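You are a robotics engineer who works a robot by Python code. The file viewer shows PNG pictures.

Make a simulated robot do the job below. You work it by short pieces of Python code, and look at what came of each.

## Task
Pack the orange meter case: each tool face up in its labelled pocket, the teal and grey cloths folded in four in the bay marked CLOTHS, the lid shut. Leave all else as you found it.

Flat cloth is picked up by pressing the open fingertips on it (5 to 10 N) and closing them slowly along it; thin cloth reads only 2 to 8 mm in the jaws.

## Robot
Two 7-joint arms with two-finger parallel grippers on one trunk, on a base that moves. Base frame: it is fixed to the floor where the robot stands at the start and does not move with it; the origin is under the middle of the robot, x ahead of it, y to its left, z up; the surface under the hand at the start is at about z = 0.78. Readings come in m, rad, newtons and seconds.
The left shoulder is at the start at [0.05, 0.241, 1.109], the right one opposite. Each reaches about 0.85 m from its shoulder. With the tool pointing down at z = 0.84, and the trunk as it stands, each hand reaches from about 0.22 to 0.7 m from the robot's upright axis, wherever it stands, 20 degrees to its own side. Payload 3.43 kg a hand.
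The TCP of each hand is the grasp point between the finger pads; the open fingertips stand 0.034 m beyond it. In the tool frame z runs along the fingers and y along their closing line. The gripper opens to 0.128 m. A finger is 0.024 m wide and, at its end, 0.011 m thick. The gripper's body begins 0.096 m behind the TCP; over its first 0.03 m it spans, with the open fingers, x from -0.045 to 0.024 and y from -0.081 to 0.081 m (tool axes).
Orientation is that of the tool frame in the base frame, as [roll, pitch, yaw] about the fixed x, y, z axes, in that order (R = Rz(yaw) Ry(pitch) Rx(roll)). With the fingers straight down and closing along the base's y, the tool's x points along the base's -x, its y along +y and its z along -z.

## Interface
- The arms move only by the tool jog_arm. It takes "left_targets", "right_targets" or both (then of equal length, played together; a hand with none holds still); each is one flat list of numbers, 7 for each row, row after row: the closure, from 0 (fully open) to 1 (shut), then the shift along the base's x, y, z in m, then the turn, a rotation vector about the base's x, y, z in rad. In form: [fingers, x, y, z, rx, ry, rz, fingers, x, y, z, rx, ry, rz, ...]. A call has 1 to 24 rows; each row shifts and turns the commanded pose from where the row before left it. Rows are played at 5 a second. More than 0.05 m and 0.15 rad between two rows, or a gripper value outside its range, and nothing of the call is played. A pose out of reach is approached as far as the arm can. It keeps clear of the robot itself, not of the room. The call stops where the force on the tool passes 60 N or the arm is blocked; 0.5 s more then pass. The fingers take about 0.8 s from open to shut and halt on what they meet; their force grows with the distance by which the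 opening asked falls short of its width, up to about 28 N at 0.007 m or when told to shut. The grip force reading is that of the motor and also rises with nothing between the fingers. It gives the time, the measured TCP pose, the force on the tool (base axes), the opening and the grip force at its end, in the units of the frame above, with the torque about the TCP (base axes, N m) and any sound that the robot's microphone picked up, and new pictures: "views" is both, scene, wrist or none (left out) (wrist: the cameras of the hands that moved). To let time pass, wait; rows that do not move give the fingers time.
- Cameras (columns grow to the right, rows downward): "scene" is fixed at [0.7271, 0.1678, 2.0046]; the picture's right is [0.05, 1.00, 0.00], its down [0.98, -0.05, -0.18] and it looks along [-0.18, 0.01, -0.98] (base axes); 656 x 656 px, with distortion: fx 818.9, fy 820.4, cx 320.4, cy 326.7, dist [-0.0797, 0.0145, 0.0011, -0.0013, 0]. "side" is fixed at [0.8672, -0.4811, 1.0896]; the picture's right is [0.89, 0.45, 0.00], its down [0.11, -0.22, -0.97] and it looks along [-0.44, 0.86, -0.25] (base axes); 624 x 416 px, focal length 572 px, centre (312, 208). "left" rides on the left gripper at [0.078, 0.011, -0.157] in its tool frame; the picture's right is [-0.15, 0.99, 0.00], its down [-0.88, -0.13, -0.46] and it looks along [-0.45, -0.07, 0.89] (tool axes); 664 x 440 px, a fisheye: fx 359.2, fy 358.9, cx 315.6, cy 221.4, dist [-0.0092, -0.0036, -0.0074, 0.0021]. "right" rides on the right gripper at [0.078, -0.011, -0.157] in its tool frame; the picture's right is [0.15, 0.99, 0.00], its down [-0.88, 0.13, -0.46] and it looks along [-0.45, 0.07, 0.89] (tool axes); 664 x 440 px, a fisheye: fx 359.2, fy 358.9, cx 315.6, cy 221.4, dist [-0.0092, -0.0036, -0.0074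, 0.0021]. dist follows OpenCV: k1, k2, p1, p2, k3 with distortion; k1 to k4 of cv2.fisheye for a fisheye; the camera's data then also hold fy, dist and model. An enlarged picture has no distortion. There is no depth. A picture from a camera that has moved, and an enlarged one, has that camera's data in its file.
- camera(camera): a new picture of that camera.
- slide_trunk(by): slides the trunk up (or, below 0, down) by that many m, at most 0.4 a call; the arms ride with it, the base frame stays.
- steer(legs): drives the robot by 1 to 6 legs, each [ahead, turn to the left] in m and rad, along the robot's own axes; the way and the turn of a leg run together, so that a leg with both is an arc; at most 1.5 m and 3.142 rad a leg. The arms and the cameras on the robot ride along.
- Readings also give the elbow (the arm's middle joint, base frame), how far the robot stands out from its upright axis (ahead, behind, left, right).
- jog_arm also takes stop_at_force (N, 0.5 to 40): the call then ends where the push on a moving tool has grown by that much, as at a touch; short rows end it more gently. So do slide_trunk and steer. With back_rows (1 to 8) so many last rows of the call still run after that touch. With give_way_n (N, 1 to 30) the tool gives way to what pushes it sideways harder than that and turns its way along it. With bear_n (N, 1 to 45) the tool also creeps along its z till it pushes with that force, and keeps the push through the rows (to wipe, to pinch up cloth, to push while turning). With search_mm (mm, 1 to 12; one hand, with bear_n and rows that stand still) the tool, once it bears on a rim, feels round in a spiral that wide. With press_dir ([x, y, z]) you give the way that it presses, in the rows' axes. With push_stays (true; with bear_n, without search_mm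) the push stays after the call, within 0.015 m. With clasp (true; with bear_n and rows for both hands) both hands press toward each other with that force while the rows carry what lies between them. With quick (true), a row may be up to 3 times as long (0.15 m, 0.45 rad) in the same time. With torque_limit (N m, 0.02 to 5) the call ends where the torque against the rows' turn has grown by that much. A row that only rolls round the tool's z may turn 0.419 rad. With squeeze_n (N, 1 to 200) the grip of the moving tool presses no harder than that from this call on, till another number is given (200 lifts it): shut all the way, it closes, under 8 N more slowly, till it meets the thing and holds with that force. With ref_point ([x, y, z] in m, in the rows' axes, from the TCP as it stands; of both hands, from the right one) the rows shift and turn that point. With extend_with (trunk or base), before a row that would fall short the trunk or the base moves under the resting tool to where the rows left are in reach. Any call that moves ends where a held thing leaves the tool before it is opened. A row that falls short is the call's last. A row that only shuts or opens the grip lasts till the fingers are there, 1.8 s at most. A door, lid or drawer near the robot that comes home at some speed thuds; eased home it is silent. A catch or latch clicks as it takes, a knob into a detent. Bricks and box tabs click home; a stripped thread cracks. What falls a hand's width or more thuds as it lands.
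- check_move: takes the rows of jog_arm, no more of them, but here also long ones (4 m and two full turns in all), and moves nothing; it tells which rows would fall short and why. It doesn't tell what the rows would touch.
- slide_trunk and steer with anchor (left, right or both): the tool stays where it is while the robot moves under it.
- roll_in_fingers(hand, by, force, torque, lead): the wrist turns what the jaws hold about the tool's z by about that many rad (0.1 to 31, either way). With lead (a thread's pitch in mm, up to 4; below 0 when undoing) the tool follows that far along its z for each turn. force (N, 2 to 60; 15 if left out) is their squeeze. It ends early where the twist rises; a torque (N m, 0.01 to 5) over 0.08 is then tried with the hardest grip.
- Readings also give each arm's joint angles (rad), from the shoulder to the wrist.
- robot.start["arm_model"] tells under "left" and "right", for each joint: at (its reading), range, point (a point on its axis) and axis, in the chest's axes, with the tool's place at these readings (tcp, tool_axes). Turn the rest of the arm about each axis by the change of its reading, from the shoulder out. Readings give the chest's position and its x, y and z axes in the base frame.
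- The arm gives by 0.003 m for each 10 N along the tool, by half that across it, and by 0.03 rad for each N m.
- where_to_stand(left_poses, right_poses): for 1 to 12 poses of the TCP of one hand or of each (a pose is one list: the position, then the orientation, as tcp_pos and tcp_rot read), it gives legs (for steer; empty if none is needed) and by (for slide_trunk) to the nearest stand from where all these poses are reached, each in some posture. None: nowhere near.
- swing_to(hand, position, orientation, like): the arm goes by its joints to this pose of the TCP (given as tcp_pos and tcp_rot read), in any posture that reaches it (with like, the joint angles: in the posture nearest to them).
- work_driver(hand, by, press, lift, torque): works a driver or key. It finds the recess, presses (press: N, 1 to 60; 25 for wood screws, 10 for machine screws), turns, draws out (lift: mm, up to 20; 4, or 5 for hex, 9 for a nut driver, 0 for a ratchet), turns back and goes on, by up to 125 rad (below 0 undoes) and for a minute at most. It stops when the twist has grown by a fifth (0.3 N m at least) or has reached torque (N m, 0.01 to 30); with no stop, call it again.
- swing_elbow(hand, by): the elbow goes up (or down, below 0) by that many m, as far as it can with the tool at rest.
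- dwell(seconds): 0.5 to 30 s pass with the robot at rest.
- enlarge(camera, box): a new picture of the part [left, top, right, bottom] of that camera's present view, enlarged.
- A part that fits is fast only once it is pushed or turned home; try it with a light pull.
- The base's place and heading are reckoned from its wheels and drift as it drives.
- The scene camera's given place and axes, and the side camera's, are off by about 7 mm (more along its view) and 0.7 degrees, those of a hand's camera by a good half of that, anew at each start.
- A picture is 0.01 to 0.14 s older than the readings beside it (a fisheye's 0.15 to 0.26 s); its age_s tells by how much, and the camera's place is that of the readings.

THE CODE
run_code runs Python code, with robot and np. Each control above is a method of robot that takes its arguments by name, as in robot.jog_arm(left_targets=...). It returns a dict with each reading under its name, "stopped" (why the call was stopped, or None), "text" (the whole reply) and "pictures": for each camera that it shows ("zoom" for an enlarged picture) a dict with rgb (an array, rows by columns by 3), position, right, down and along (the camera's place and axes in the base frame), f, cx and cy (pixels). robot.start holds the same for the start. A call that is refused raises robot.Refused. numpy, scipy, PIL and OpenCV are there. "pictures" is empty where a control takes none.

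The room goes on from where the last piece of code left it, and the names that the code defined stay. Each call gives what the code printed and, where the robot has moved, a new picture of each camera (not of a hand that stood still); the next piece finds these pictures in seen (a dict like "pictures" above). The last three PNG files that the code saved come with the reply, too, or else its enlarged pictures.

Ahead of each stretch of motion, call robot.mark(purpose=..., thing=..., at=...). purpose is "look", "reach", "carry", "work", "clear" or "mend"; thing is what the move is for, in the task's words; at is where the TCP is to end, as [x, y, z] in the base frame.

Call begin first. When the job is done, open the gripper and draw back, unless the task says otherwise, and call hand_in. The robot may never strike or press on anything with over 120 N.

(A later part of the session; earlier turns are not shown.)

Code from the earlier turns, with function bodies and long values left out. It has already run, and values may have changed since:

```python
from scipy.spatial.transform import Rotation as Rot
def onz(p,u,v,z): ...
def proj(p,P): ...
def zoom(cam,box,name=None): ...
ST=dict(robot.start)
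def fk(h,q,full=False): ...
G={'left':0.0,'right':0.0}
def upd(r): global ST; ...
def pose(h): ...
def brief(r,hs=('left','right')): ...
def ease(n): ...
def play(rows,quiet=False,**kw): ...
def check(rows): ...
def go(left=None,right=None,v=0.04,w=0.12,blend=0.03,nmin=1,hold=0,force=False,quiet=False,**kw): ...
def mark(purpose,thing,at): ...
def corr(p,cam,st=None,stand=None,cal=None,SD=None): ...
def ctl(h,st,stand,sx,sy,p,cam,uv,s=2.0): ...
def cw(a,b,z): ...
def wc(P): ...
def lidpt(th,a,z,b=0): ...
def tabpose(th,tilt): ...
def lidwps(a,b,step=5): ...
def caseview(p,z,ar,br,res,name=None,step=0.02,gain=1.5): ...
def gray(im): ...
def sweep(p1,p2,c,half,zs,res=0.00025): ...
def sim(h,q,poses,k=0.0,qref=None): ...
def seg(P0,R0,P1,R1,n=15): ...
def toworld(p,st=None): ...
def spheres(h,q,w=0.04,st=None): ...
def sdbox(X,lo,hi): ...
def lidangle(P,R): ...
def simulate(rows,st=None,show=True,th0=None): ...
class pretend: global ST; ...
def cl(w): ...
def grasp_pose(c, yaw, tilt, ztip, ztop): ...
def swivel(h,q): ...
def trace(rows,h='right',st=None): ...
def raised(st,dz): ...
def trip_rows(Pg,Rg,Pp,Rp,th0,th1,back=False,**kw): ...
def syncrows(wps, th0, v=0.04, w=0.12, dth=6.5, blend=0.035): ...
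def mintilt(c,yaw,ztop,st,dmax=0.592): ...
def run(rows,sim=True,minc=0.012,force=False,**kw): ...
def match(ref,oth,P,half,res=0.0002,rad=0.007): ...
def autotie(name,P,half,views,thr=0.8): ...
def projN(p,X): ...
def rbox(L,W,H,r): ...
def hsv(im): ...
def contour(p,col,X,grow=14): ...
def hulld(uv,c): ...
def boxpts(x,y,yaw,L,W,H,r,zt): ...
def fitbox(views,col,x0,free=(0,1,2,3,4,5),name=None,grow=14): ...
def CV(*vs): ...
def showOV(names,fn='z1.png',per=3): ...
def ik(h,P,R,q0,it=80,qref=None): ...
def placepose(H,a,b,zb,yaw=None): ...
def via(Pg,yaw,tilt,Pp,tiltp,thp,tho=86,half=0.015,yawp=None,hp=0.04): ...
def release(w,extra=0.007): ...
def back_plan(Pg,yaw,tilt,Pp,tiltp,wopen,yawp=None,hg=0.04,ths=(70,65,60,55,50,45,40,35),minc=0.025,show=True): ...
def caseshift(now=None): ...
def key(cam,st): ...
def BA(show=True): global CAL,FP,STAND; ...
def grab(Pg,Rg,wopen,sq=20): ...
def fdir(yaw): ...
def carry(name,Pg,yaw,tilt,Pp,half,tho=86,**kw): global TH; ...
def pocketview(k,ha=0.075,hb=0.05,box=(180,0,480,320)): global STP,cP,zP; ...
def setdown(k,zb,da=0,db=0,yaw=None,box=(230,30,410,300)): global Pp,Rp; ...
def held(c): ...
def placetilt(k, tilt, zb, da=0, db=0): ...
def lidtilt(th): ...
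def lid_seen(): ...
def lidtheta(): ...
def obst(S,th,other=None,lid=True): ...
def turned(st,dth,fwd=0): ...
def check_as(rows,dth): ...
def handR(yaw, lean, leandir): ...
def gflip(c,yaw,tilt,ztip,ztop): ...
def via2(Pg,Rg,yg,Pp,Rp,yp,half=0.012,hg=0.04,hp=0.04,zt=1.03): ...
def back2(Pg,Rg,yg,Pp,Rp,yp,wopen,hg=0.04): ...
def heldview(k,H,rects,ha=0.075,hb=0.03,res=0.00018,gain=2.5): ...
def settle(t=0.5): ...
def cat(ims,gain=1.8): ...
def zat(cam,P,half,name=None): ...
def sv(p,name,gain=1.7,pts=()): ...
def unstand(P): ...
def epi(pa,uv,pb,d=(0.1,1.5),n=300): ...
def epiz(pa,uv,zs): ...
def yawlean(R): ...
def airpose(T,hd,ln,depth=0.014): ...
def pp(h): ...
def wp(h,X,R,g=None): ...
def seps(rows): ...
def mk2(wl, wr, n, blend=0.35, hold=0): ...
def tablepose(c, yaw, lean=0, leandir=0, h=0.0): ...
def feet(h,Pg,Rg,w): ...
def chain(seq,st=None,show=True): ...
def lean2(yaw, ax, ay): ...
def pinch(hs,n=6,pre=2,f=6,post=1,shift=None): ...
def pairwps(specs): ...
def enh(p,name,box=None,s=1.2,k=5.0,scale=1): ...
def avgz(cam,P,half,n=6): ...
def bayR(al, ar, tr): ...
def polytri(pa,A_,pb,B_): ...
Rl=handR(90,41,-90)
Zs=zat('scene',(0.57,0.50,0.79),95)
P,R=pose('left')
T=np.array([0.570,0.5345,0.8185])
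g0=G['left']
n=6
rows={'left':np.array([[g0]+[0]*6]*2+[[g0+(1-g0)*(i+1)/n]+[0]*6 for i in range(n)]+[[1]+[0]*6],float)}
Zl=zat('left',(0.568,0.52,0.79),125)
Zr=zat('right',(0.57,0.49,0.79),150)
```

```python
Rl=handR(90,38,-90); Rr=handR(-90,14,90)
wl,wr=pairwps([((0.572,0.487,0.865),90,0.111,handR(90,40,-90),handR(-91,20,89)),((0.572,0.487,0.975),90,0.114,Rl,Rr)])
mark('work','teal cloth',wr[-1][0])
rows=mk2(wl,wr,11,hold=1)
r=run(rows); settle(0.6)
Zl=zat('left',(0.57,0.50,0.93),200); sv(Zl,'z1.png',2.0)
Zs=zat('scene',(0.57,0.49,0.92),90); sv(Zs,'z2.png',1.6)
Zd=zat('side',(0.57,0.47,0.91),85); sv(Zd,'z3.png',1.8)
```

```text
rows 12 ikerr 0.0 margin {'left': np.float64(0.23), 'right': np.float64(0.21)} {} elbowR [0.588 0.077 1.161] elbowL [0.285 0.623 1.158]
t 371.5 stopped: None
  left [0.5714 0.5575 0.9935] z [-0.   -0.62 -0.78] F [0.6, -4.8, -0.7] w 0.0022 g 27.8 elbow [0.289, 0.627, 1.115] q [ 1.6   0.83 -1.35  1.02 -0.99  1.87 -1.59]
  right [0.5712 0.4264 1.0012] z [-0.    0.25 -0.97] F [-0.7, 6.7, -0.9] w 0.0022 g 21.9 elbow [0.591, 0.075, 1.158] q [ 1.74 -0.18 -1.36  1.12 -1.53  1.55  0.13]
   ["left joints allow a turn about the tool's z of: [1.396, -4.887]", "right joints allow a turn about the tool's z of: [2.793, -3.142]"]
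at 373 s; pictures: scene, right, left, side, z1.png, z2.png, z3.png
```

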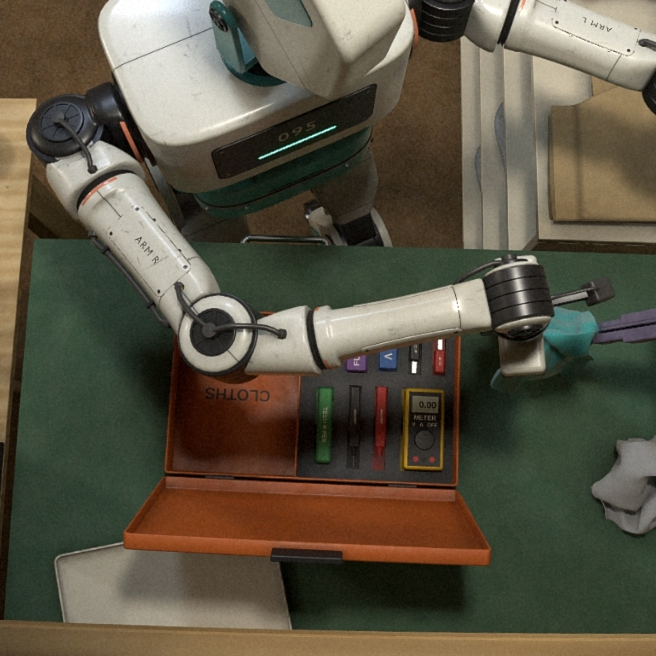

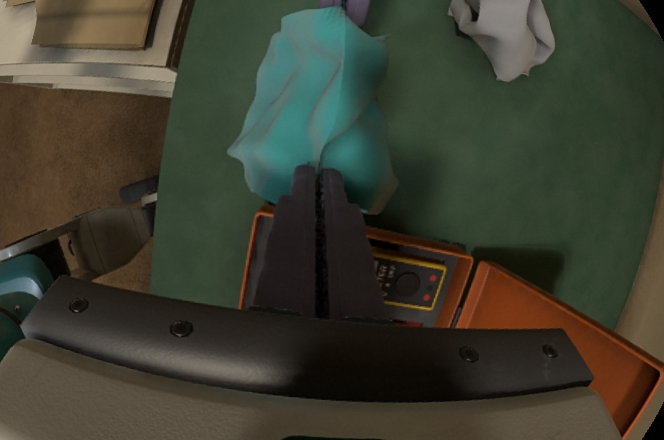

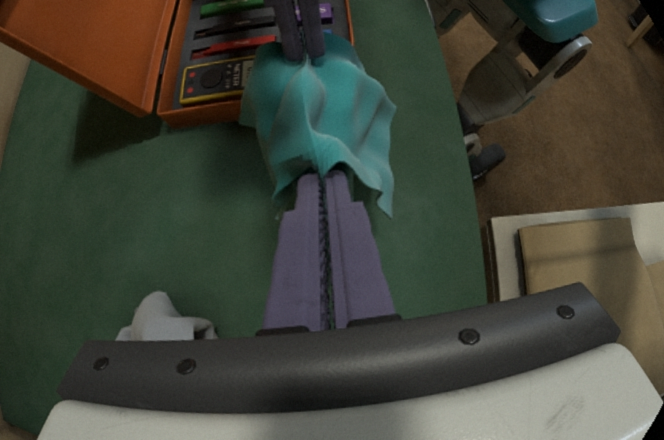

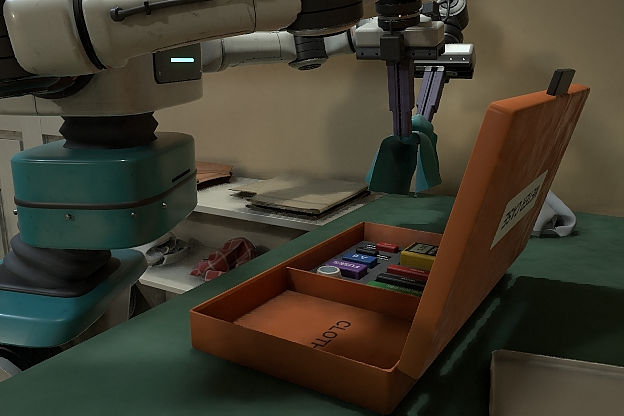

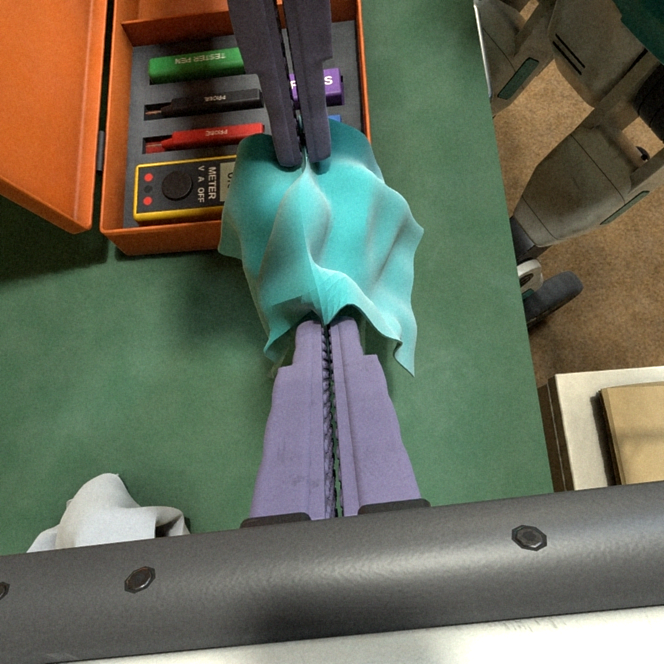

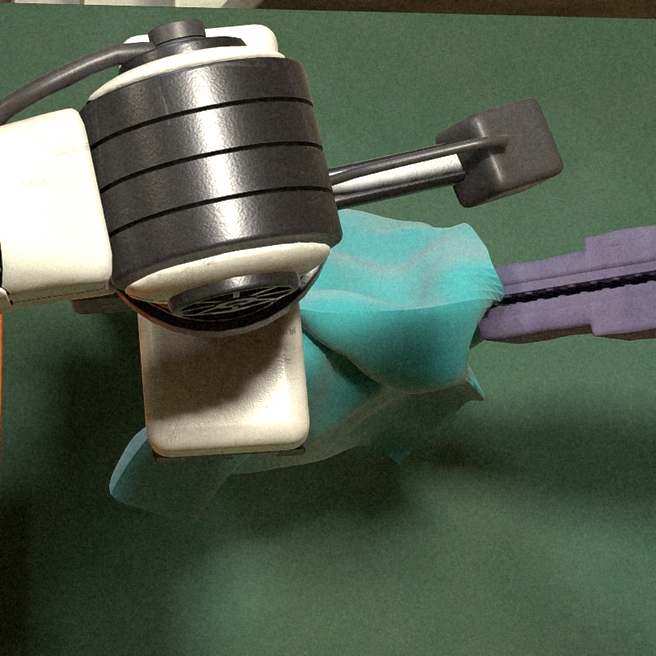

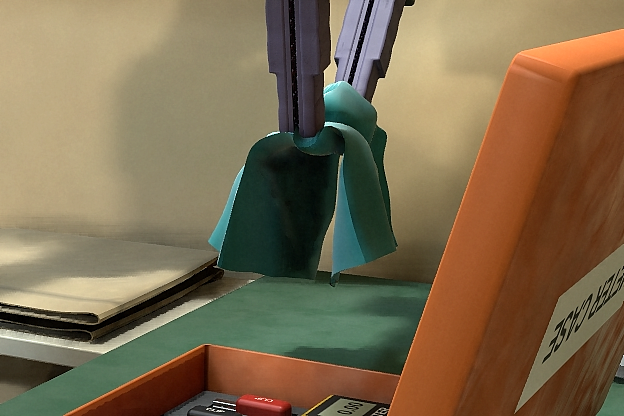

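```python
Zr=zat('right',(0.57,0.47,0.92),135); sv(Zr,'z1.png',1.9)
Zl2=zat('left',(0.57,0.49,0.93),115); sv(Zl2,'z2.png',2.0)
def epi(pa,u,v,pb,zs):
    return [(z,proj(pb,onz(pa,u,v,z)).round().tolist(),onz(pa,u,v,z)[:2].round(3).tolist()) for z in zs]
for uv in[(110,490),(195,521),(400,465),(484,400),(470,224)]:
    print(uv,epi(Zs,*uv,Zd,(0.85,0.87,0.89,0.91)))
print(pp('left'),pp('right'),ST['left_force'] if 'left_force' in ST else [k for k in ST if 'force' in k])
```

```text
(110, 490) [(0.85, [359.0, 316.0], [0.622, 0.419]), (0.87, [361.0, 288.0], [0.624, 0.415]), (0.89, [364.0, 261.0], [0.625, 0.41]), (0.91, [366.0, 232.0], [0.627, 0.406])]
(195, 521) [(0.85, [391.0, 307.0], [0.635, 0.452]), (0.87, [394.0, 281.0], [0.637, 0.447]), (0.89, [396.0, 254.0], [0.639, 0.442]), (0.91, [398.0, 226.0], [0.64, 0.437])]
(400, 465) [(0.85, [395.0, 280.0], [0.616, 0.536]), (0.87, [397.0, 255.0], [0.618, 0.53]), (0.89, [399.0, 231.0], [0.62, 0.523]), (0.91, [401.0, 205.0], [0.622, 0.517])]
(484, 400) [(0.85, [375.0, 267.0], [0.591, 0.572]), (0.87, [377.0, 243.0], [0.594, 0.565]), (0.89, [380.0, 220.0], [0.596, 0.558]), (0.91, [382.0, 195.0], [0.598, 0.551])]
(470, 224) [(0.85, [287.0, 257.0], [0.519, 0.574]), (0.87, [290.0, 235.0], [0.523, 0.567]), (0.89, [292.0, 212.0], [0.527, 0.56]), (0.91, [295.0, 188.0], [0.53, 0.553])]
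[0.5713 0.5414 0.9732] [0.5711 0.4331 0.9762] [0.8, -5.1, -0.9]
at 373 s; pictures: z1.png, z2.png
```

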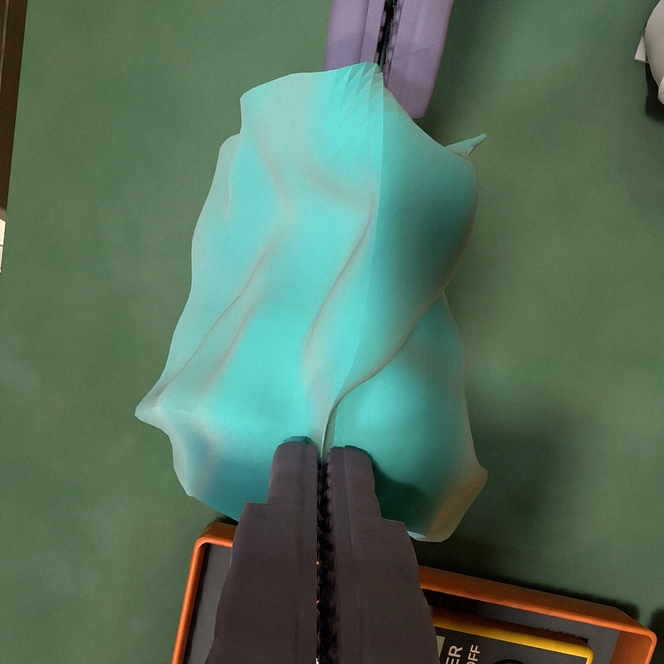

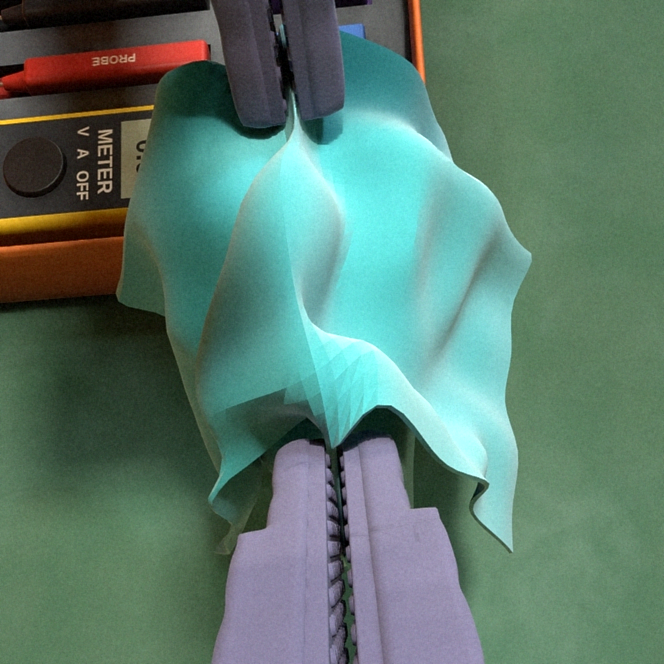

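```python
bc=-0.117; SEP=0.107
def bs(a,z,tr,al=40,ar=4,b=None,sep=None): return (cw(a,bc if b is None else b,z),85.1,sep or SEP,*bayR(al,ar,tr))
carry=[((0.55,0.40,0.985),89,SEP,*bayR(38,11,-3)),((0.485,0.20,0.985),86,SEP,*bayR(39,6,-20)),bs(-0.185,0.965,-32)]
lay=[bs(-0.188,0.91,-32),bs(-0.12,0.878,-30),bs(-0.05,0.862,-20),bs(0.0,0.84,-10),bs(0.032,0.808,-2)]
st=dict(ST)
for s in carry+lay:
    st=chain([pairwps([s])],st); print('   ',np.round(st['left_joint angles'],2),np.round(st['right_joint angles'],2))
rows=mk2(*pairwps(carry),20); print(check(rows))
```

```text
rows 3 ikerr 0.0 margin {'left': np.float64(0.19), 'right': np.float64(0.29)} {} elbowR [0.624 0.017 1.16 ] elbowL [0.279 0.628 1.144]
    [ 1.76  0.86 -1.59  1.34 -0.81  1.72 -1.43] [ 1.74  0.04 -1.32  1.48 -1.45  1.64  0.38]
rows 7 ikerr 0.0 margin {'left': np.float64(0.32), 'right': np.float64(0.35)} {'Rarm': (0.051, 'cam', 6, 105)} elbowR [ 0.648 -0.156  1.127] elbowL [0.333 0.596 1.164]
    [ 1.81  0.65 -1.66  1.75 -0.63  1.44 -0.86] [ 1.63  0.61 -1.18  2.1  -1.04  1.65  0.52]
rows 5 ikerr 0.0 margin {'left': np.float64(0.6), 'right': np.float64(0.09)} {'Rfan': (0.028, 'elbow', 4, 105), 'Rbox': (0.007, 'elbow', 3, 105), 'Rarm': (0.047, 'cam', 4, 105)} elbowR [ 0.585 -0.298  1.094] elbowL [0.398 0.538 1.16 ]
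    [ 1.77  0.37 -1.69  1.85 -0.56  1.18 -0.58] [ 1.44  1.11 -1.07  2.42 -0.78  1.64  0.35]
rows 2 ikerr 0.0 margin {'left': np.float64(0.65), 'right': np.float64(0.04)} {'Rfan': (0.013, 'elbow', 1, 105), 'Rbox': (0.002, 'elbow', 1, 105), 'Rarm': (0.047, 'cam', 0, 105)} elbowR [ 0.576 -0.307  1.074] elbowL [0.403 0.538 1.133]
    [ 1.68  0.36 -1.77  1.87 -0.65  1.11 -0.63] [ 1.3   1.15 -1.16  2.48 -0.98  1.55  0.28]
rows 2 ikerr 0.0 margin {'left': np.float64(0.63), 'right': np.float64(0.13)} {'Rfan': (0.006, 'elbow', 1, 105), 'Rbox': (0.001, 'elbow', 1, 105), 'Rarm': (0.047, 'cam', 0, 105)} elbowR [ 0.571 -0.312  1.066] elbowL [0.427 0.506 1.111]
    [ 1.61  0.23 -1.78  1.57 -0.67  1.19 -0.77] [ 1.24  1.17 -1.2   2.29 -1.1   1.62  0.06]
rows 2 ikerr 0.0 margin {'left': np.float64(0.54), 'right': np.float64(0.28)} {'Rfan': (0.008, 'elbow', 0, 105), 'Rbox': (0.0, 'elbow', 1, 105), 'Rarm': (0.047, 'cam', 0, 105)} elbowR [ 0.574 -0.309  1.069] elbowL [0.441 0.481 1.104]
    [ 1.58  0.14 -1.76  1.37 -0.75  1.18 -0.91] [ 1.27  1.16 -1.22  2.18 -1.27  1.66 -0.05]
rows 2 ikerr 0.0 margin {'left': np.float64(0.5), 'right': np.float64(0.34)} {'Rfan': (0.01, 'elbow', 1, 105), 'Rbox': (-0.0, 'elbow', 1, 105), 'Rarm': (0.047, 'cam', 0, 105)} elbowR [ 0.574 -0.309  1.068] elbowL [0.447 0.468 1.094]
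    [ 1.55  0.09 -1.76  1.27 -0.83  1.1  -1.04] [ 1.27  1.16 -1.25  2.16 -1.46  1.62 -0.1 ]
rows 2 ikerr 0.0 margin {'left': np.float64(0.47), 'right': np.float64(0.34)} {'Rlid': (0.045, 'body', 1, 105), 'Rfan': (0.006, 'elbow', 1, 105), 'Rbox': (-0.002, 'elbow', 1, 105), 'Rarm': (0.047, 'cam', 0, 105), 'Llid': (0.038, 'body', 1, 105)} elbowR [ 0.571 -0.31   1.061] elbowL [0.449 0.462 1.076]
    [ 1.49  0.07 -1.78  1.22 -0.91  0.99 -1.15] [ 1.22  1.16 -1.3   2.17 -1.67  1.54 -0.11]
every row is in reach
at 373 s; pictures: scene, side
```

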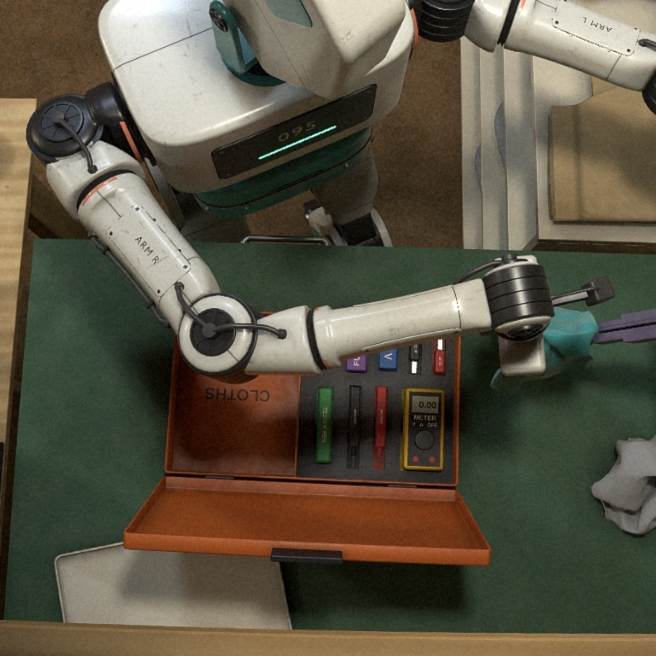

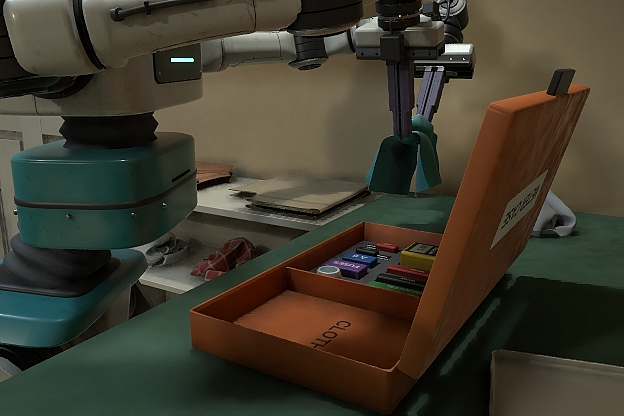

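```python
def raised(st,dz):
    st=dict(st); st['chest position']=(np.array(st['chest position'])+[0,0,dz]).tolist()
    for k in('left','right'): st[k+'_tcp_pos']=(np.array(st[k+'_tcp_pos'])+[0,0,dz]).tolist()
    return st
for dz,al,ar in((0.12,42,0),(0.16,42,0)):
    carry=[((0.55,0.36,0.985),89,SEP,*bayR(38,9,-3)),((0.485,0.20,0.985),86,SEP,*bayR(40,3,-20)),bs(-0.185,0.965,-30,al,ar)]
    lay=[bs(-0.188,0.91,-30,al,ar),bs(-0.12,0.878,-28,al,ar),bs(-0.05,0.862,-20,al,ar),bs(0.0,0.84,-10,al,ar),bs(0.032,0.808,-2,al,ar)]
    st=raised(ST,dz); print('dz',dz)
    for s in carry+lay:
        st=chain([pairwps([s])],st)
    print('   ',np.round(st['left_joint angles'],2),np.round(st['right_joint angles'],2))
```

```text
dz 0.12
rows 6 ikerr 0.0 margin {'left': np.float64(0.2), 'right': np.float64(0.26)} {'Rarm': (0.058, 'cam', 5, 105), 'Llshelf': (0.015, 'fore', 0, 105)} elbowR [ 0.642 -0.02   1.22 ] elbowL [0.281 0.63  1.212]
rows 6 ikerr 0.0 margin {'left': np.float64(0.56), 'right': np.float64(0.36)} {'Rarm': (0.044, 'cam', 5, 105), 'Llshelf': (0.045, 'elbow', 1, 105)} elbowR [ 0.647 -0.159  1.191] elbowL [0.335 0.601 1.209]
rows 5 ikerr 0.0 margin {'left': np.float64(0.66), 'right': np.float64(0.06)} {'Rarm': (0.041, 'cam', 4, 105), 'Llshelf': (0.051, 'elbow', 0, 105)} elbowR [ 0.586 -0.293  1.182] elbowL [0.396 0.545 1.185]
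rows 2 ikerr 0.0 margin {'left': np.float64(0.68), 'right': np.float64(0.07)} {'Rfan': (0.05, 'elbow', 1, 105), 'Rarm': (0.041, 'cam', 1, 105)} elbowR [ 0.582 -0.292  1.16 ] elbowL [0.394 0.539 1.156]
rows 2 ikerr 0.0 margin {'left': np.float64(0.63), 'right': np.float64(0.2)} {'Rfan': (0.047, 'elbow', 0, 105), 'Rarm': (0.041, 'cam', 1, 105)} elbowR [ 0.58  -0.294  1.158] elbowL [0.416 0.501 1.136]
rows 2 ikerr 0.0 margin {'left': np.float64(0.51), 'right': np.float64(0.37)} {'Rfan': (0.05, 'elbow', 0, 105), 'Rarm': (0.041, 'cam', 1, 105)} elbowR [ 0.584 -0.29   1.162] elbowL [0.431 0.468 1.131]
rows 2 ikerr 0.0 margin {'left': np.float64(0.45), 'right': np.float64(0.45)} {'Rfan': (0.054, 'elbow', 0, 105), 'Rarm': (0.041, 'cam', 1, 105)} elbowR [ 0.585 -0.288  1.16 ] elbowL [0.436 0.449 1.121]
rows 2 ikerr 0.0 margin {'left': np.float64(0.4), 'right': np.float64(0.48)} {'Rlid': (0.045, 'body', 1, 105), 'Rfan': (0.053, 'elbow', 1, 105), 'Rarm': (0.041, 'cam', 1, 105), 'Llid': (0.037, 'body', 1, 105)} elbowR [ 0.585 -0.284  1.151] elbowL [0.435 0.433 1.103]
    [ 1.18  0.   -1.7   0.96 -1.06  0.99 -1.36] [ 1.14  1.04 -1.58  2.02 -1.91  1.32 -0.09]
dz 0.16
rows 7 ikerr 0.0 margin {'left': np.float64(0.2), 'right': np.float64(0.25)} {'Rarm': (0.058, 'cam', 6, 105), 'Llshelf': (-0.022, 'elbow', 0, 105)} elbowR [ 0.641 -0.021  1.24 ] elbowL [0.283 0.628 1.237]
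rows 6 ikerr 0.0 margin {'left': np.float64(0.62), 'right': np.float64(0.37)} {'Rarm': (0.044, 'cam', 5, 105), 'Llshelf': (0.02, 'elbow', 0, 105)} elbowR [ 0.644 -0.162  1.217] elbowL [0.337 0.598 1.23 ]
rows 5 ikerr 0.0 margin {'left': np.float64(0.71), 'right': np.float64(0.09)} {'Rarm': (0.041, 'cam', 4, 105), 'Llshelf': (0.03, 'elbow', 0, 105)} elbowR [ 0.584 -0.293  1.213] elbowL [0.395 0.54  1.201]
rows 2 ikerr 0.0 margin {'left': np.float64(0.74), 'right': np.float64(0.12)} {'Rarm': (0.041, 'cam', 1, 105)} elbowR [ 0.582 -0.288  1.19 ] elbowL [0.391 0.532 1.172]
rows 2 ikerr 0.0 margin {'left': np.float64(0.61), 'right': np.float64(0.26)} {'Rarm': (0.041, 'cam', 1, 105)} elbowR [ 0.583 -0.287  1.19 ] elbowL [0.412 0.491 1.153]
rows 2 ikerr 0.0 margin {'left': np.float64(0.48), 'right': np.float64(0.43)} {'Rarm': (0.041, 'cam', 1, 105)} elbowR [ 0.587 -0.283  1.194] elbowL [0.428 0.455 1.147]
rows 2 ikerr 0.0 margin {'left': np.float64(0.41), 'right': np.float64(0.51)} {'Rarm': (0.041, 'cam', 1, 105)} elbowR [ 0.589 -0.28   1.192] elbowL [0.432 0.433 1.138]
rows 2 ikerr 0.0 margin {'left': np.float64(0.35), 'right': np.float64(0.55)} {'Rlid': (0.045, 'body', 1, 105), 'Rarm': (0.041, 'cam', 1, 105), 'Llid': (0.037, 'body', 1, 105)} elbowR [ 0.59  -0.274  1.182] elbowL [0.43  0.411 1.121]
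    [ 1.1  -0.06 -1.7   0.81 -1.06  0.99 -1.47] [ 1.12  1.   -1.68  1.94 -1.96  1.22 -0.09]
at 373 s; pictures: none, as the robot has not moved
```

```python
SEP=0.106
wl,wr=pairwps([((0.55,0.36,0.985),89,0.104,*bayR(38,10,-3))])
mark('carry','teal cloth',wr[-1][0])
r=run(mk2(wl,wr,7))
r=upd(robot.slide_trunk(by=0.12,anchor='both')); brief(r,['left','right']); print(ST['chest position'],pp('left'),pp('right'))
```

```text
rows 7 ikerr 0.0 margin {'left': np.float64(0.18), 'right': np.float64(0.25)} {'Rarm': (0.058, 'cam', 6, 105)} elbowR [ 0.635 -0.014  1.161] elbowL [0.282 0.626 1.152]
t 374.7 stopped: None
  left [0.5532 0.4287 1.0055] z [-0.09 -0.6  -0.79] F [-1.5, -1.7, 0.1] w 0.0022 g 27.8 elbow [0.288, 0.627, 1.119] q [ 1.62  0.83 -1.36  1.48 -0.91  1.7  -1.24]
  right [0.5505 0.3025 1.0106] z [-0.03  0.18 -0.98] F [-1.0, 7.4, 0.1] w 0.0022 g 22.9 elbow [0.636, -0.017, 1.158] q [ 1.73  0.15 -1.31  1.64 -1.42  1.67  0.42]
   ["left joints allow a turn about the tool's z of: [1.92, -4.712]", "right joints allow a turn about the tool's z of: [2.618, -3.316]"]
t 377.8 stopped: the arm was blocked (trunk on something outside, ahead, 0.65 m up); the commanded pose is now the measured one
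  left [0.5541 0.4278 0.9921] z [-0.09 -0.61 -0.79] F [-1.0, -0.5, -0.3] w 0.0022 g 28.0 elbow [0.281, 0.63, 1.158] q [ 1.47  0.86 -1.42  1.51 -0.99  1.56 -1.35]
  right [0.5509 0.3031 0.9977] z [-0.03  0.18 -0.98] F [-1.4, 3.5, 1.8] w 0.0022 g 22.4 elbow [0.643, -0.024, 1.183] q [ 1.58  0.18 -1.41  1.72 -1.57  1.55  0.44]
   ['the trunk leant on something, up to 99 N', 'hardest press of base, trunk or arm so far: 81 N', 'stops so far: 1', 'stopped: the arm was blocked (trunk on something outside, ahead, 0.65 m up); the commanded pose is now the measured one']
[0.2065, 0.1008, 1.177] [0.5517 0.4121 0.9715] [0.5501 0.3077 0.9721]
at 378 s; hardest press of base, trunk or arm so far: 81 N; pictures: scene, right, left, side
```

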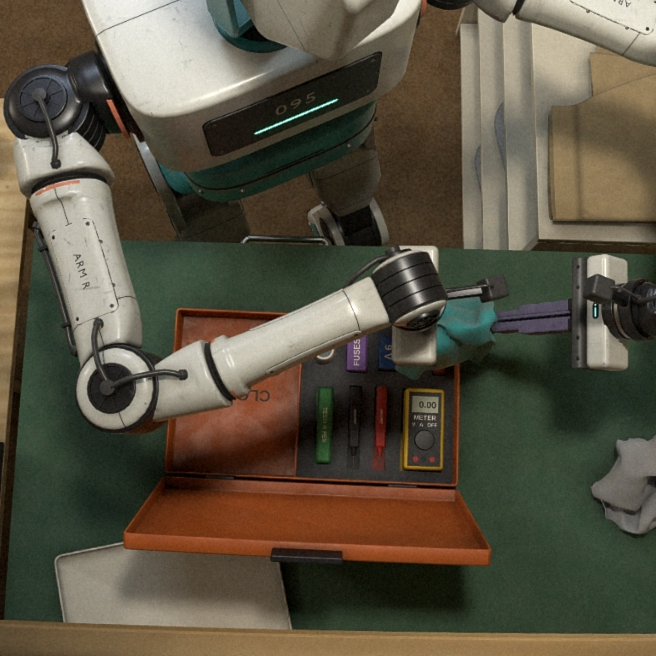

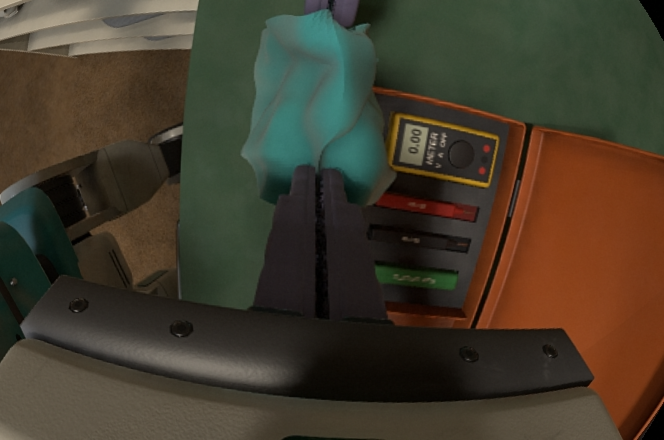

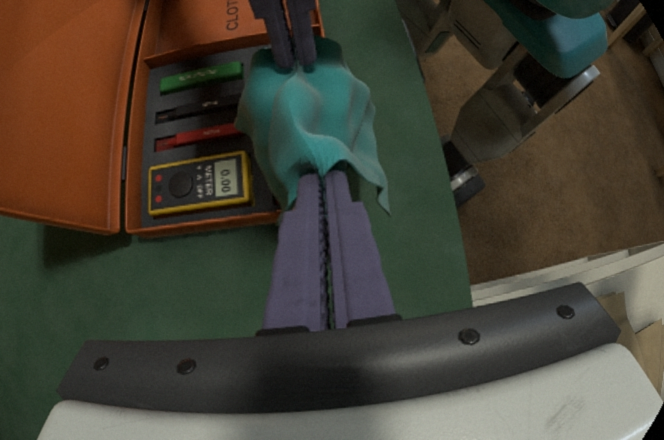

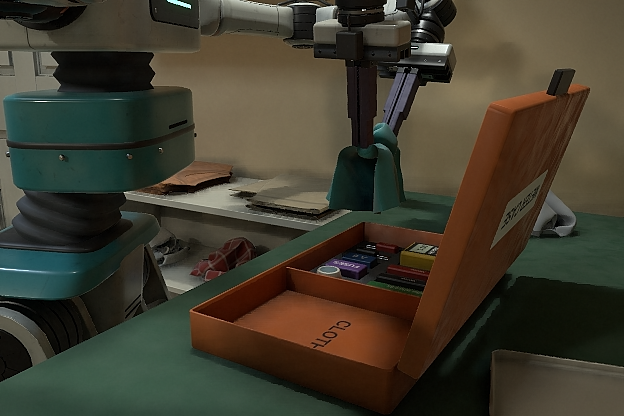

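```python
print(r['text'])
Z=zoom('scene',[200,170,400,300]); sv(Z,'z1.png',1.8)
Z=zat('left',(0.37,0.1,0.68),90); sv(Z,'z2.png',2.5)
Z=zat('right',(0.37,0.12,0.68),100); sv(Z,'z3.png',2.5)
```

```text
time_s: 377.8
left_tcp_pos: [0.5541, 0.4278, 0.9921]
left_tcp_rot: [3.075, -0.656, -1.611]
left_force: [-1.0, -0.5, -0.3]
left_moment: [0.05, -0.41, 0.11]
left_width: 0.0022
left_grip_force: 28.0
left_joint angles: [1.471, 0.859, -1.419, 1.513, -0.986, 1.557, -1.349]
left_elbow: [0.281, 0.63, 1.158]
right_tcp_pos: [0.5509, 0.3031, 0.9977]
right_tcp_rot: [-3.093, -0.176, 1.48]
right_force: [-1.4, 3.5, 1.8]
right_moment: [-0.18, -0.16, -0.05]
right_width: 0.0022
right_grip_force: 22.4
right_joint angles: [1.58, 0.183, -1.414, 1.724, -1.571, 1.546, 0.44]
right_elbow: [0.643, -0.024, 1.183]
the trunk leant on something, up to 99 N
trunk travel left (down, up): [-0.348, 0.053]
robot x, y, heading: [0.206, 0.0975, 0.383]
stands out: [0.57, 0.28, 0.53, 0.33]
chest position: [0.2065, 0.1008, 1.177]
chest axes: [[0.9278, 0.3732, 0.0001], [-0.3732, 0.9278, 0.0], [-0.0001, -0.0001, 1.0]]
hardest press of base, trunk or arm so far: 81 N
stops so far: 1
stopped: the arm was blocked (trunk on something outside, ahead, 0.65 m up); the commanded pose is now the measured one
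at 380 s; hardest press of base, trunk or arm so far: 81 N; pictures: z1.png, z2.png, z3.png
```

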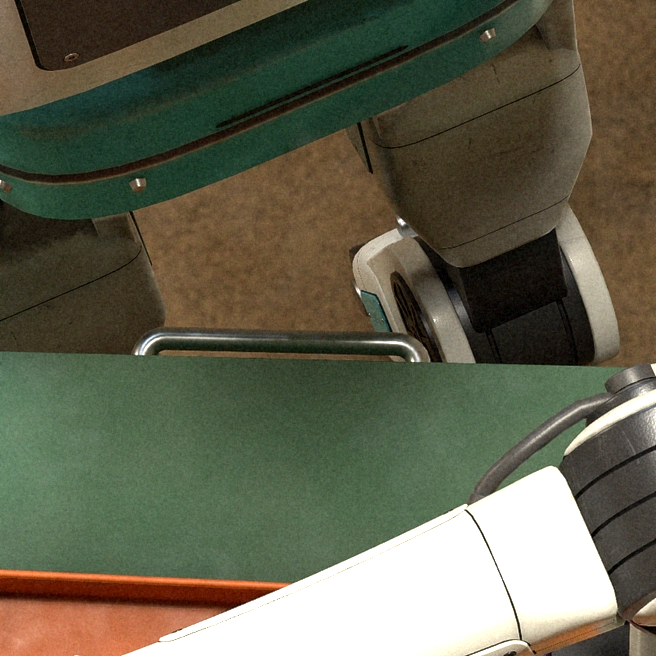

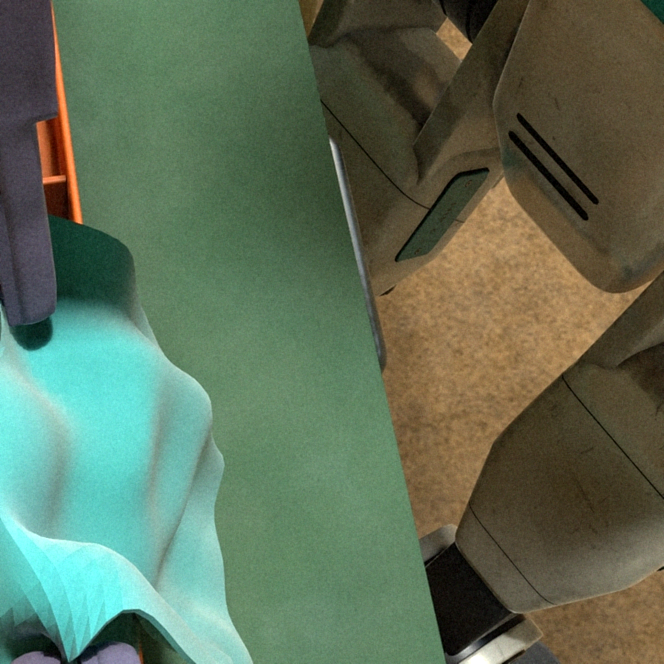

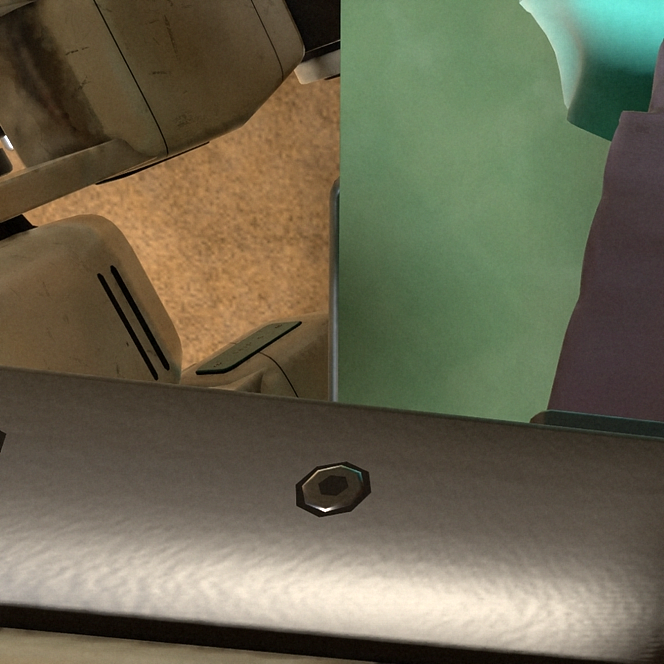

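```python
P,_=pose('right'); mark('mend','trunk touching the bench',P+[0,0,-0.025])
r=upd(robot.slide_trunk(by=-0.025)); print(r['text'][r['text'].find('right_elbow'):]); print(pp('left'),pp('right'))
print(caseshift())
```

```text
right_elbow: [0.643, -0.024, 1.158]
trunk travel left (down, up): [-0.323, 0.078]
robot x, y, heading: [0.2059, 0.0975, 0.383]
stands out: [0.57, 0.28, 0.53, 0.33]
chest position: [0.2064, 0.1008, 1.1521]
chest axes: [[0.9278, 0.3732, 0.0002], [-0.3732, 0.9278, 0.0], [-0.0001, -0.0001, 1.0]]
hardest press of base, trunk or arm so far: 81 N
stops so far: 1
[0.5516 0.4114 0.9467] [0.5499 0.3082 0.9478]
Traceback (most recent call last):
  File "code180", line 3, in <module>
    print(caseshift())
          ~~~~~~~~~^^
  File "code40", line 5, in caseshift
    P=cw(a,b,zz); Q,mx=match(corr(S4[cam],cam),corr(now[cam],cam),P,(0.015,0.015),res=0.0004,rad=0.01); out.append((cam,round(mx,2),((wc(Q)-wc(P))[:2]*1000).round(1).tolist()))
                                  ~~^^^^^
KeyError: 'scene'
at 381 s; hardest press of base, trunk or arm so far: 81 N; pictures: scene, right, left, side
```

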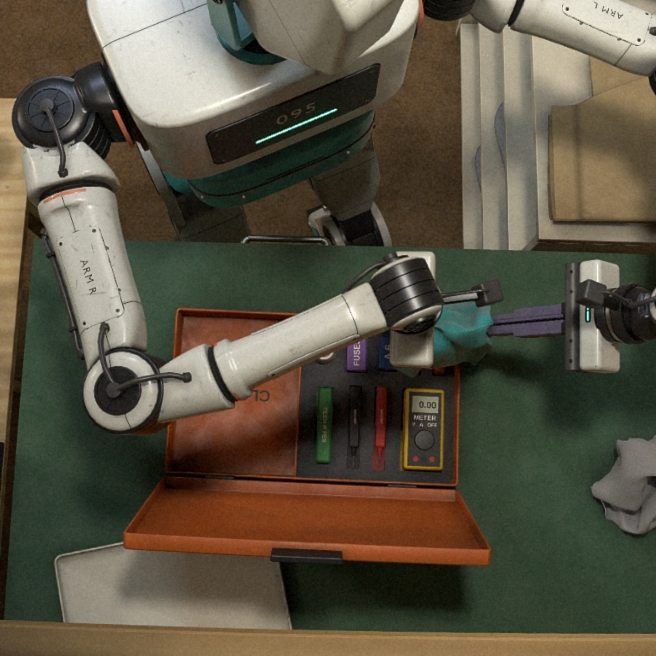

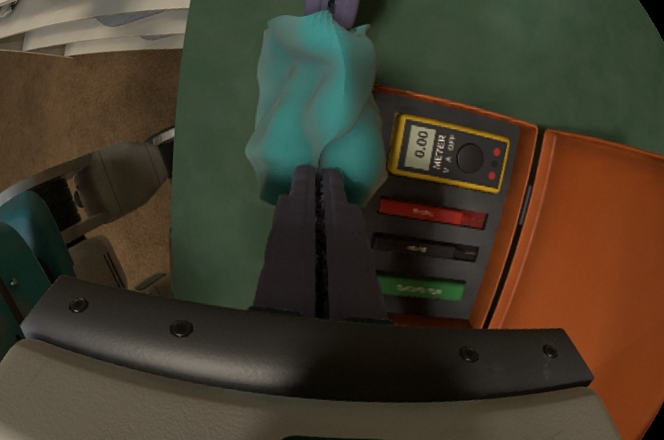

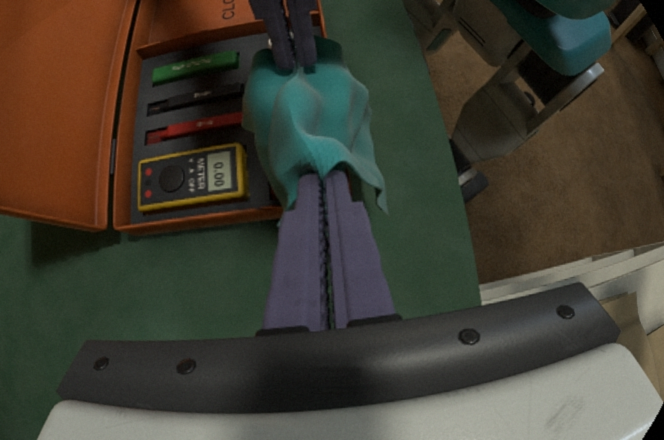

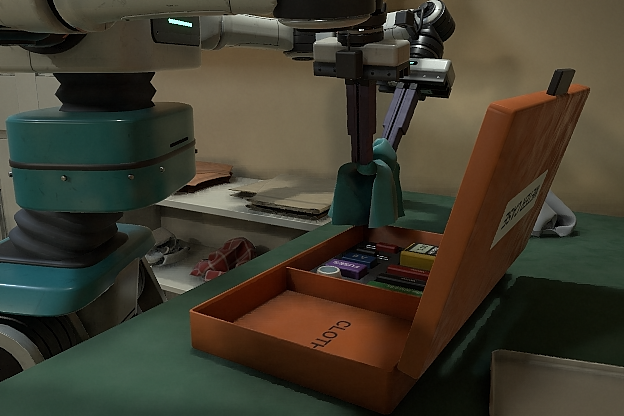

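```python
Rn=corr(robot.camera(camera='right')['pictures']['right'],'right'); 
cp=[cw(a,b,0.825) for a,b in((0.12,0.21),(0.0,0.21),(0.12,0.1),(0.12,0))]
Z=zat('right',cw(0.09,0.16,0.825),70); sv(Z,'z1.png',1.8,cp)
Z=zat('left',cw(0.09,0.16,0.825),70); sv(Z,'z2.png',2.2,cp)
def swung(st,h,dz):
    st=dict(st); q=np.array(st[h+'_joint angles']); P,R=fk(h,q,True)[:2]; z0=fk(h,q,True)[2][3][2]
    for i in range(400):
        p,r,pts,axs=fk(h,q,True)
        if (pts[3][2]-z0)*np.sign(dz)>=abs(dz): break
        J=np.vstack([np.cross(axs,p-pts).T,0.3*axs.T]); n=np.linalg.svd(J)[2][-1]
        if (fk(h,q+1e-3*n,True)[2][3][2]-pts[3][2])*dz<0: n=-n
        q=q+0.01*n; p,r,pts,axs=fk(h,q,True); e=np.r_[P-p,0.3*Rot.from_matrix(R@r.T).as_rotvec()]; q=q+np.linalg.pinv(J)@e
    st[h+'_joint angles']=q.tolist(); return st
for dz,al,ar in((0.0,43,-2),(0.05,42,0),(0.08,42,0)):
    carry=[((0.485,0.20,0.975),86,SEP,*bayR(40,3,-16)),bs(-0.18,0.96,-28,al,ar)]
    lay=[bs(-0.183,0.91,-30,al,ar),bs(-0.12,0.878,-28,al,ar),bs(-0.05,0.862,-20,al,ar),bs(0.0,0.84,-10,al,ar),bs(0.032,0.808,-2,al,ar)]
    st=swung(ST,'right',dz) if dz else dict(ST); print('dz',dz,np.round(st['right_joint angles'],2))
    for s in carry+lay:
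        st=chain([pairwps([s])],st)
    print('   ',np.round(st['left_joint angles'],2),np.round(st['right_joint angles'],2))
```

```text
dz 0.0 [ 1.58  0.18 -1.41  1.73 -1.57  1.55  0.44]
rows 6 ikerr 0.0 margin {'left': np.float64(0.46), 'right': np.float64(0.36)} {'Rarm': (0.043, 'cam', 5, 105)} elbowR [ 0.651 -0.142  1.148] elbowL [0.326 0.607 1.14 ]
rows 5 ikerr 0.0 margin {'left': np.float64(0.61), 'right': np.float64(0.07)} {'Rbox': (0.035, 'elbow', 4, 105), 'Rarm': (0.037, 'cam', 4, 105)} elbowR [ 0.602 -0.274  1.125] elbowL [0.391 0.552 1.122]
rows 2 ikerr 0.0 margin {'left': np.float64(0.62), 'right': np.float64(0.07)} {'Rfan': (0.044, 'elbow', 1, 105), 'Rbox': (0.015, 'elbow', 1, 105), 'Rarm': (0.037, 'cam', 1, 105)} elbowR [ 0.593 -0.281  1.102] elbowL [0.389 0.548 1.095]
rows 2 ikerr 0.0 margin {'left': np.float64(0.68), 'right': np.float64(0.16)} {'Rfan': (0.034, 'elbow', 1, 105), 'Rbox': (0.012, 'elbow', 1, 105), 'Rarm': (0.037, 'cam', 1, 105)} elbowR [ 0.587 -0.288  1.097] elbowL [0.411 0.516 1.08 ]
rows 2 ikerr 0.0 margin {'left': np.float64(0.57), 'right': np.float64(0.32)} {'Rfan': (0.036, 'elbow', 0, 105), 'Rbox': (0.014, 'elbow', 0, 105), 'Rarm': (0.037, 'cam', 1, 105)} elbowR [ 0.589 -0.287  1.101] elbowL [0.429 0.485 1.077]
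rows 2 ikerr 0.0 margin {'left': np.float64(0.51), 'right': np.float64(0.36)} {'Rfan': (0.039, 'elbow', 1, 105), 'Rbox': (0.014, 'elbow', 1, 105), 'Rarm': (0.037, 'cam', 1, 105)} elbowR [ 0.589 -0.286  1.1  ] elbowL [0.435 0.468 1.07 ]
rows 2 ikerr 0.0 margin {'left': np.float64(0.48), 'right': np.float64(0.41)} {'Rlid': (0.045, 'body', 1, 105), 'Rfan': (0.036, 'elbow', 1, 105), 'Rbox': (0.008, 'elbow', 1, 105), 'Rarm': (0.037, 'cam', 1, 105), 'Llid': (0.037, 'body', 1, 105)} elbowR [ 0.588 -0.285  1.092] elbowL [0.434 0.457 1.054]
    [ 1.25  0.08 -1.58  1.13 -1.14  1.07 -1.19] [ 1.19  1.05 -1.42  2.1  -1.79  1.55 -0.07]
dz 0.05 [ 1.76  0.19 -1.6   1.73 -1.42  1.37  0.43]
rows 6 ikerr 0.0 margin {'left': np.float64(0.46), 'right': np.float64(0.36)} {'Rarm': (0.043, 'cam', 5, 105)} elbowR [ 0.645 -0.154  1.203] elbowL [0.326 0.607 1.14 ]
rows 5 ikerr 0.0 margin {'left': np.float64(0.61), 'right': np.float64(0.05)} {'Rarm': (0.04, 'cam', 4, 105)} elbowR [ 0.591 -0.291  1.166] elbowL [0.394 0.549 1.125]
rows 2 ikerr 0.0 margin {'left': np.float64(0.63), 'right': np.float64(0.05)} {'Rfan': (0.049, 'elbow', 1, 105), 'Rbox': (0.053, 'elbow', 1, 105), 'Rarm': (0.04, 'cam', 1, 105)} elbowR [ 0.59  -0.293  1.143] elbowL [0.392 0.545 1.097]
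rows 2 ikerr 0.0 margin {'left': np.float64(0.67), 'right': np.float64(0.15)} {'Rfan': (0.041, 'elbow', 1, 105), 'Rbox': (0.046, 'elbow', 1, 105), 'Rarm': (0.04, 'cam', 1, 105)} elbowR [ 0.586 -0.297  1.136] elbowL [0.413 0.513 1.082]
rows 2 ikerr 0.0 margin {'left': np.float64(0.56), 'right': np.float64(0.3)} {'Rfan': (0.042, 'elbow', 0, 105), 'Rbox': (0.047, 'elbow', 0, 105), 'Rarm': (0.04, 'cam', 1, 105)} elbowR [ 0.588 -0.294  1.138] elbowL [0.431 0.483 1.08 ]
rows 2 ikerr 0.0 margin {'left': np.float64(0.5), 'right': np.float64(0.38)} {'Rfan': (0.045, 'elbow', 0, 105), 'Rbox': (0.046, 'elbow', 1, 105), 'Rarm': (0.04, 'cam', 1, 105)} elbowR [ 0.589 -0.293  1.136] elbowL [0.436 0.467 1.072]
rows 2 ikerr 0.0 margin {'left': np.float64(0.47), 'right': np.float64(0.4)} {'Rlid': (0.045, 'body', 1, 105), 'Rfan': (0.045, 'elbow', 0, 105), 'Rbox': (0.038, 'elbow', 1, 105), 'Rarm': (0.04, 'cam', 1, 105), 'Llid': (0.037, 'body', 1, 105)} elbowR [ 0.59  -0.29   1.128] elbowL [0.436 0.456 1.056]
    [ 1.26  0.07 -1.59  1.14 -1.15  1.07 -1.17] [ 1.44  1.09 -1.71  2.11 -1.72  1.39 -0.06]
dz 0.08 [ 1.86  0.19 -1.71  1.73 -1.33  1.26  0.4 ]
rows 6 ikerr 0.0 margin {'left': np.float64(0.46), 'right': np.float64(0.36)} {'Rarm': (0.043, 'cam', 5, 105)} elbowR [ 0.638 -0.158  1.234] elbowL [0.326 0.607 1.14 ]
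rows 5 ikerr 0.0 margin {'left': np.float64(0.61), 'right': np.float64(0.05)} {'Rarm': (0.04, 'cam', 4, 105)} elbowR [ 0.588 -0.292  1.189] elbowL [0.394 0.549 1.125]
rows 2 ikerr 0.0 margin {'left': np.float64(0.63), 'right': np.float64(0.05)} {'Rarm': (0.04, 'cam', 1, 105)} elbowR [ 0.59  -0.291  1.166] elbowL [0.392 0.545 1.097]
rows 2 ikerr 0.0 margin {'left': np.float64(0.67), 'right': np.float64(0.15)} {'Rfan': (0.053, 'elbow', 1, 105), 'Rarm': (0.04, 'cam', 1, 105)} elbowR [ 0.588 -0.294  1.157] elbowL [0.413 0.513 1.082]
rows 2 ikerr 0.0 margin {'left': np.float64(0.56), 'right': np.float64(0.3)} {'Rfan': (0.054, 'elbow', 0, 105), 'Rarm': (0.04, 'cam', 1, 105)} elbowR [ 0.59  -0.292  1.159] elbowL [0.431 0.483 1.08 ]
rows 2 ikerr 0.0 margin {'left': np.float64(0.5), 'right': np.float64(0.38)} {'Rfan': (0.057, 'elbow', 0, 105), 'Rarm': (0.04, 'cam', 1, 105)} elbowR [ 0.592 -0.29   1.158] elbowL [0.436 0.467 1.072]
rows 2 ikerr 0.0 margin {'left': np.float64(0.47), 'right': np.float64(0.4)} {'Rlid': (0.045, 'body', 1, 105), 'Rfan': (0.058, 'elbow', 0, 105), 'Rbox': (0.058, 'elbow', 1, 105), 'Rarm': (0.04, 'cam', 1, 105), 'Llid': (0.037, 'body', 1, 105)} elbowR [ 0.595 -0.286  1.15 ] elbowL [0.436 0.456 1.056]
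    [ 1.26  0.07 -1.59  1.14 -1.15  1.07 -1.17] [ 1.59  1.07 -1.89  2.11 -1.68  1.31 -0.05]
at 382 s; hardest press of base, trunk or arm so far: 81 N; pictures: z1.png, z2.png
```

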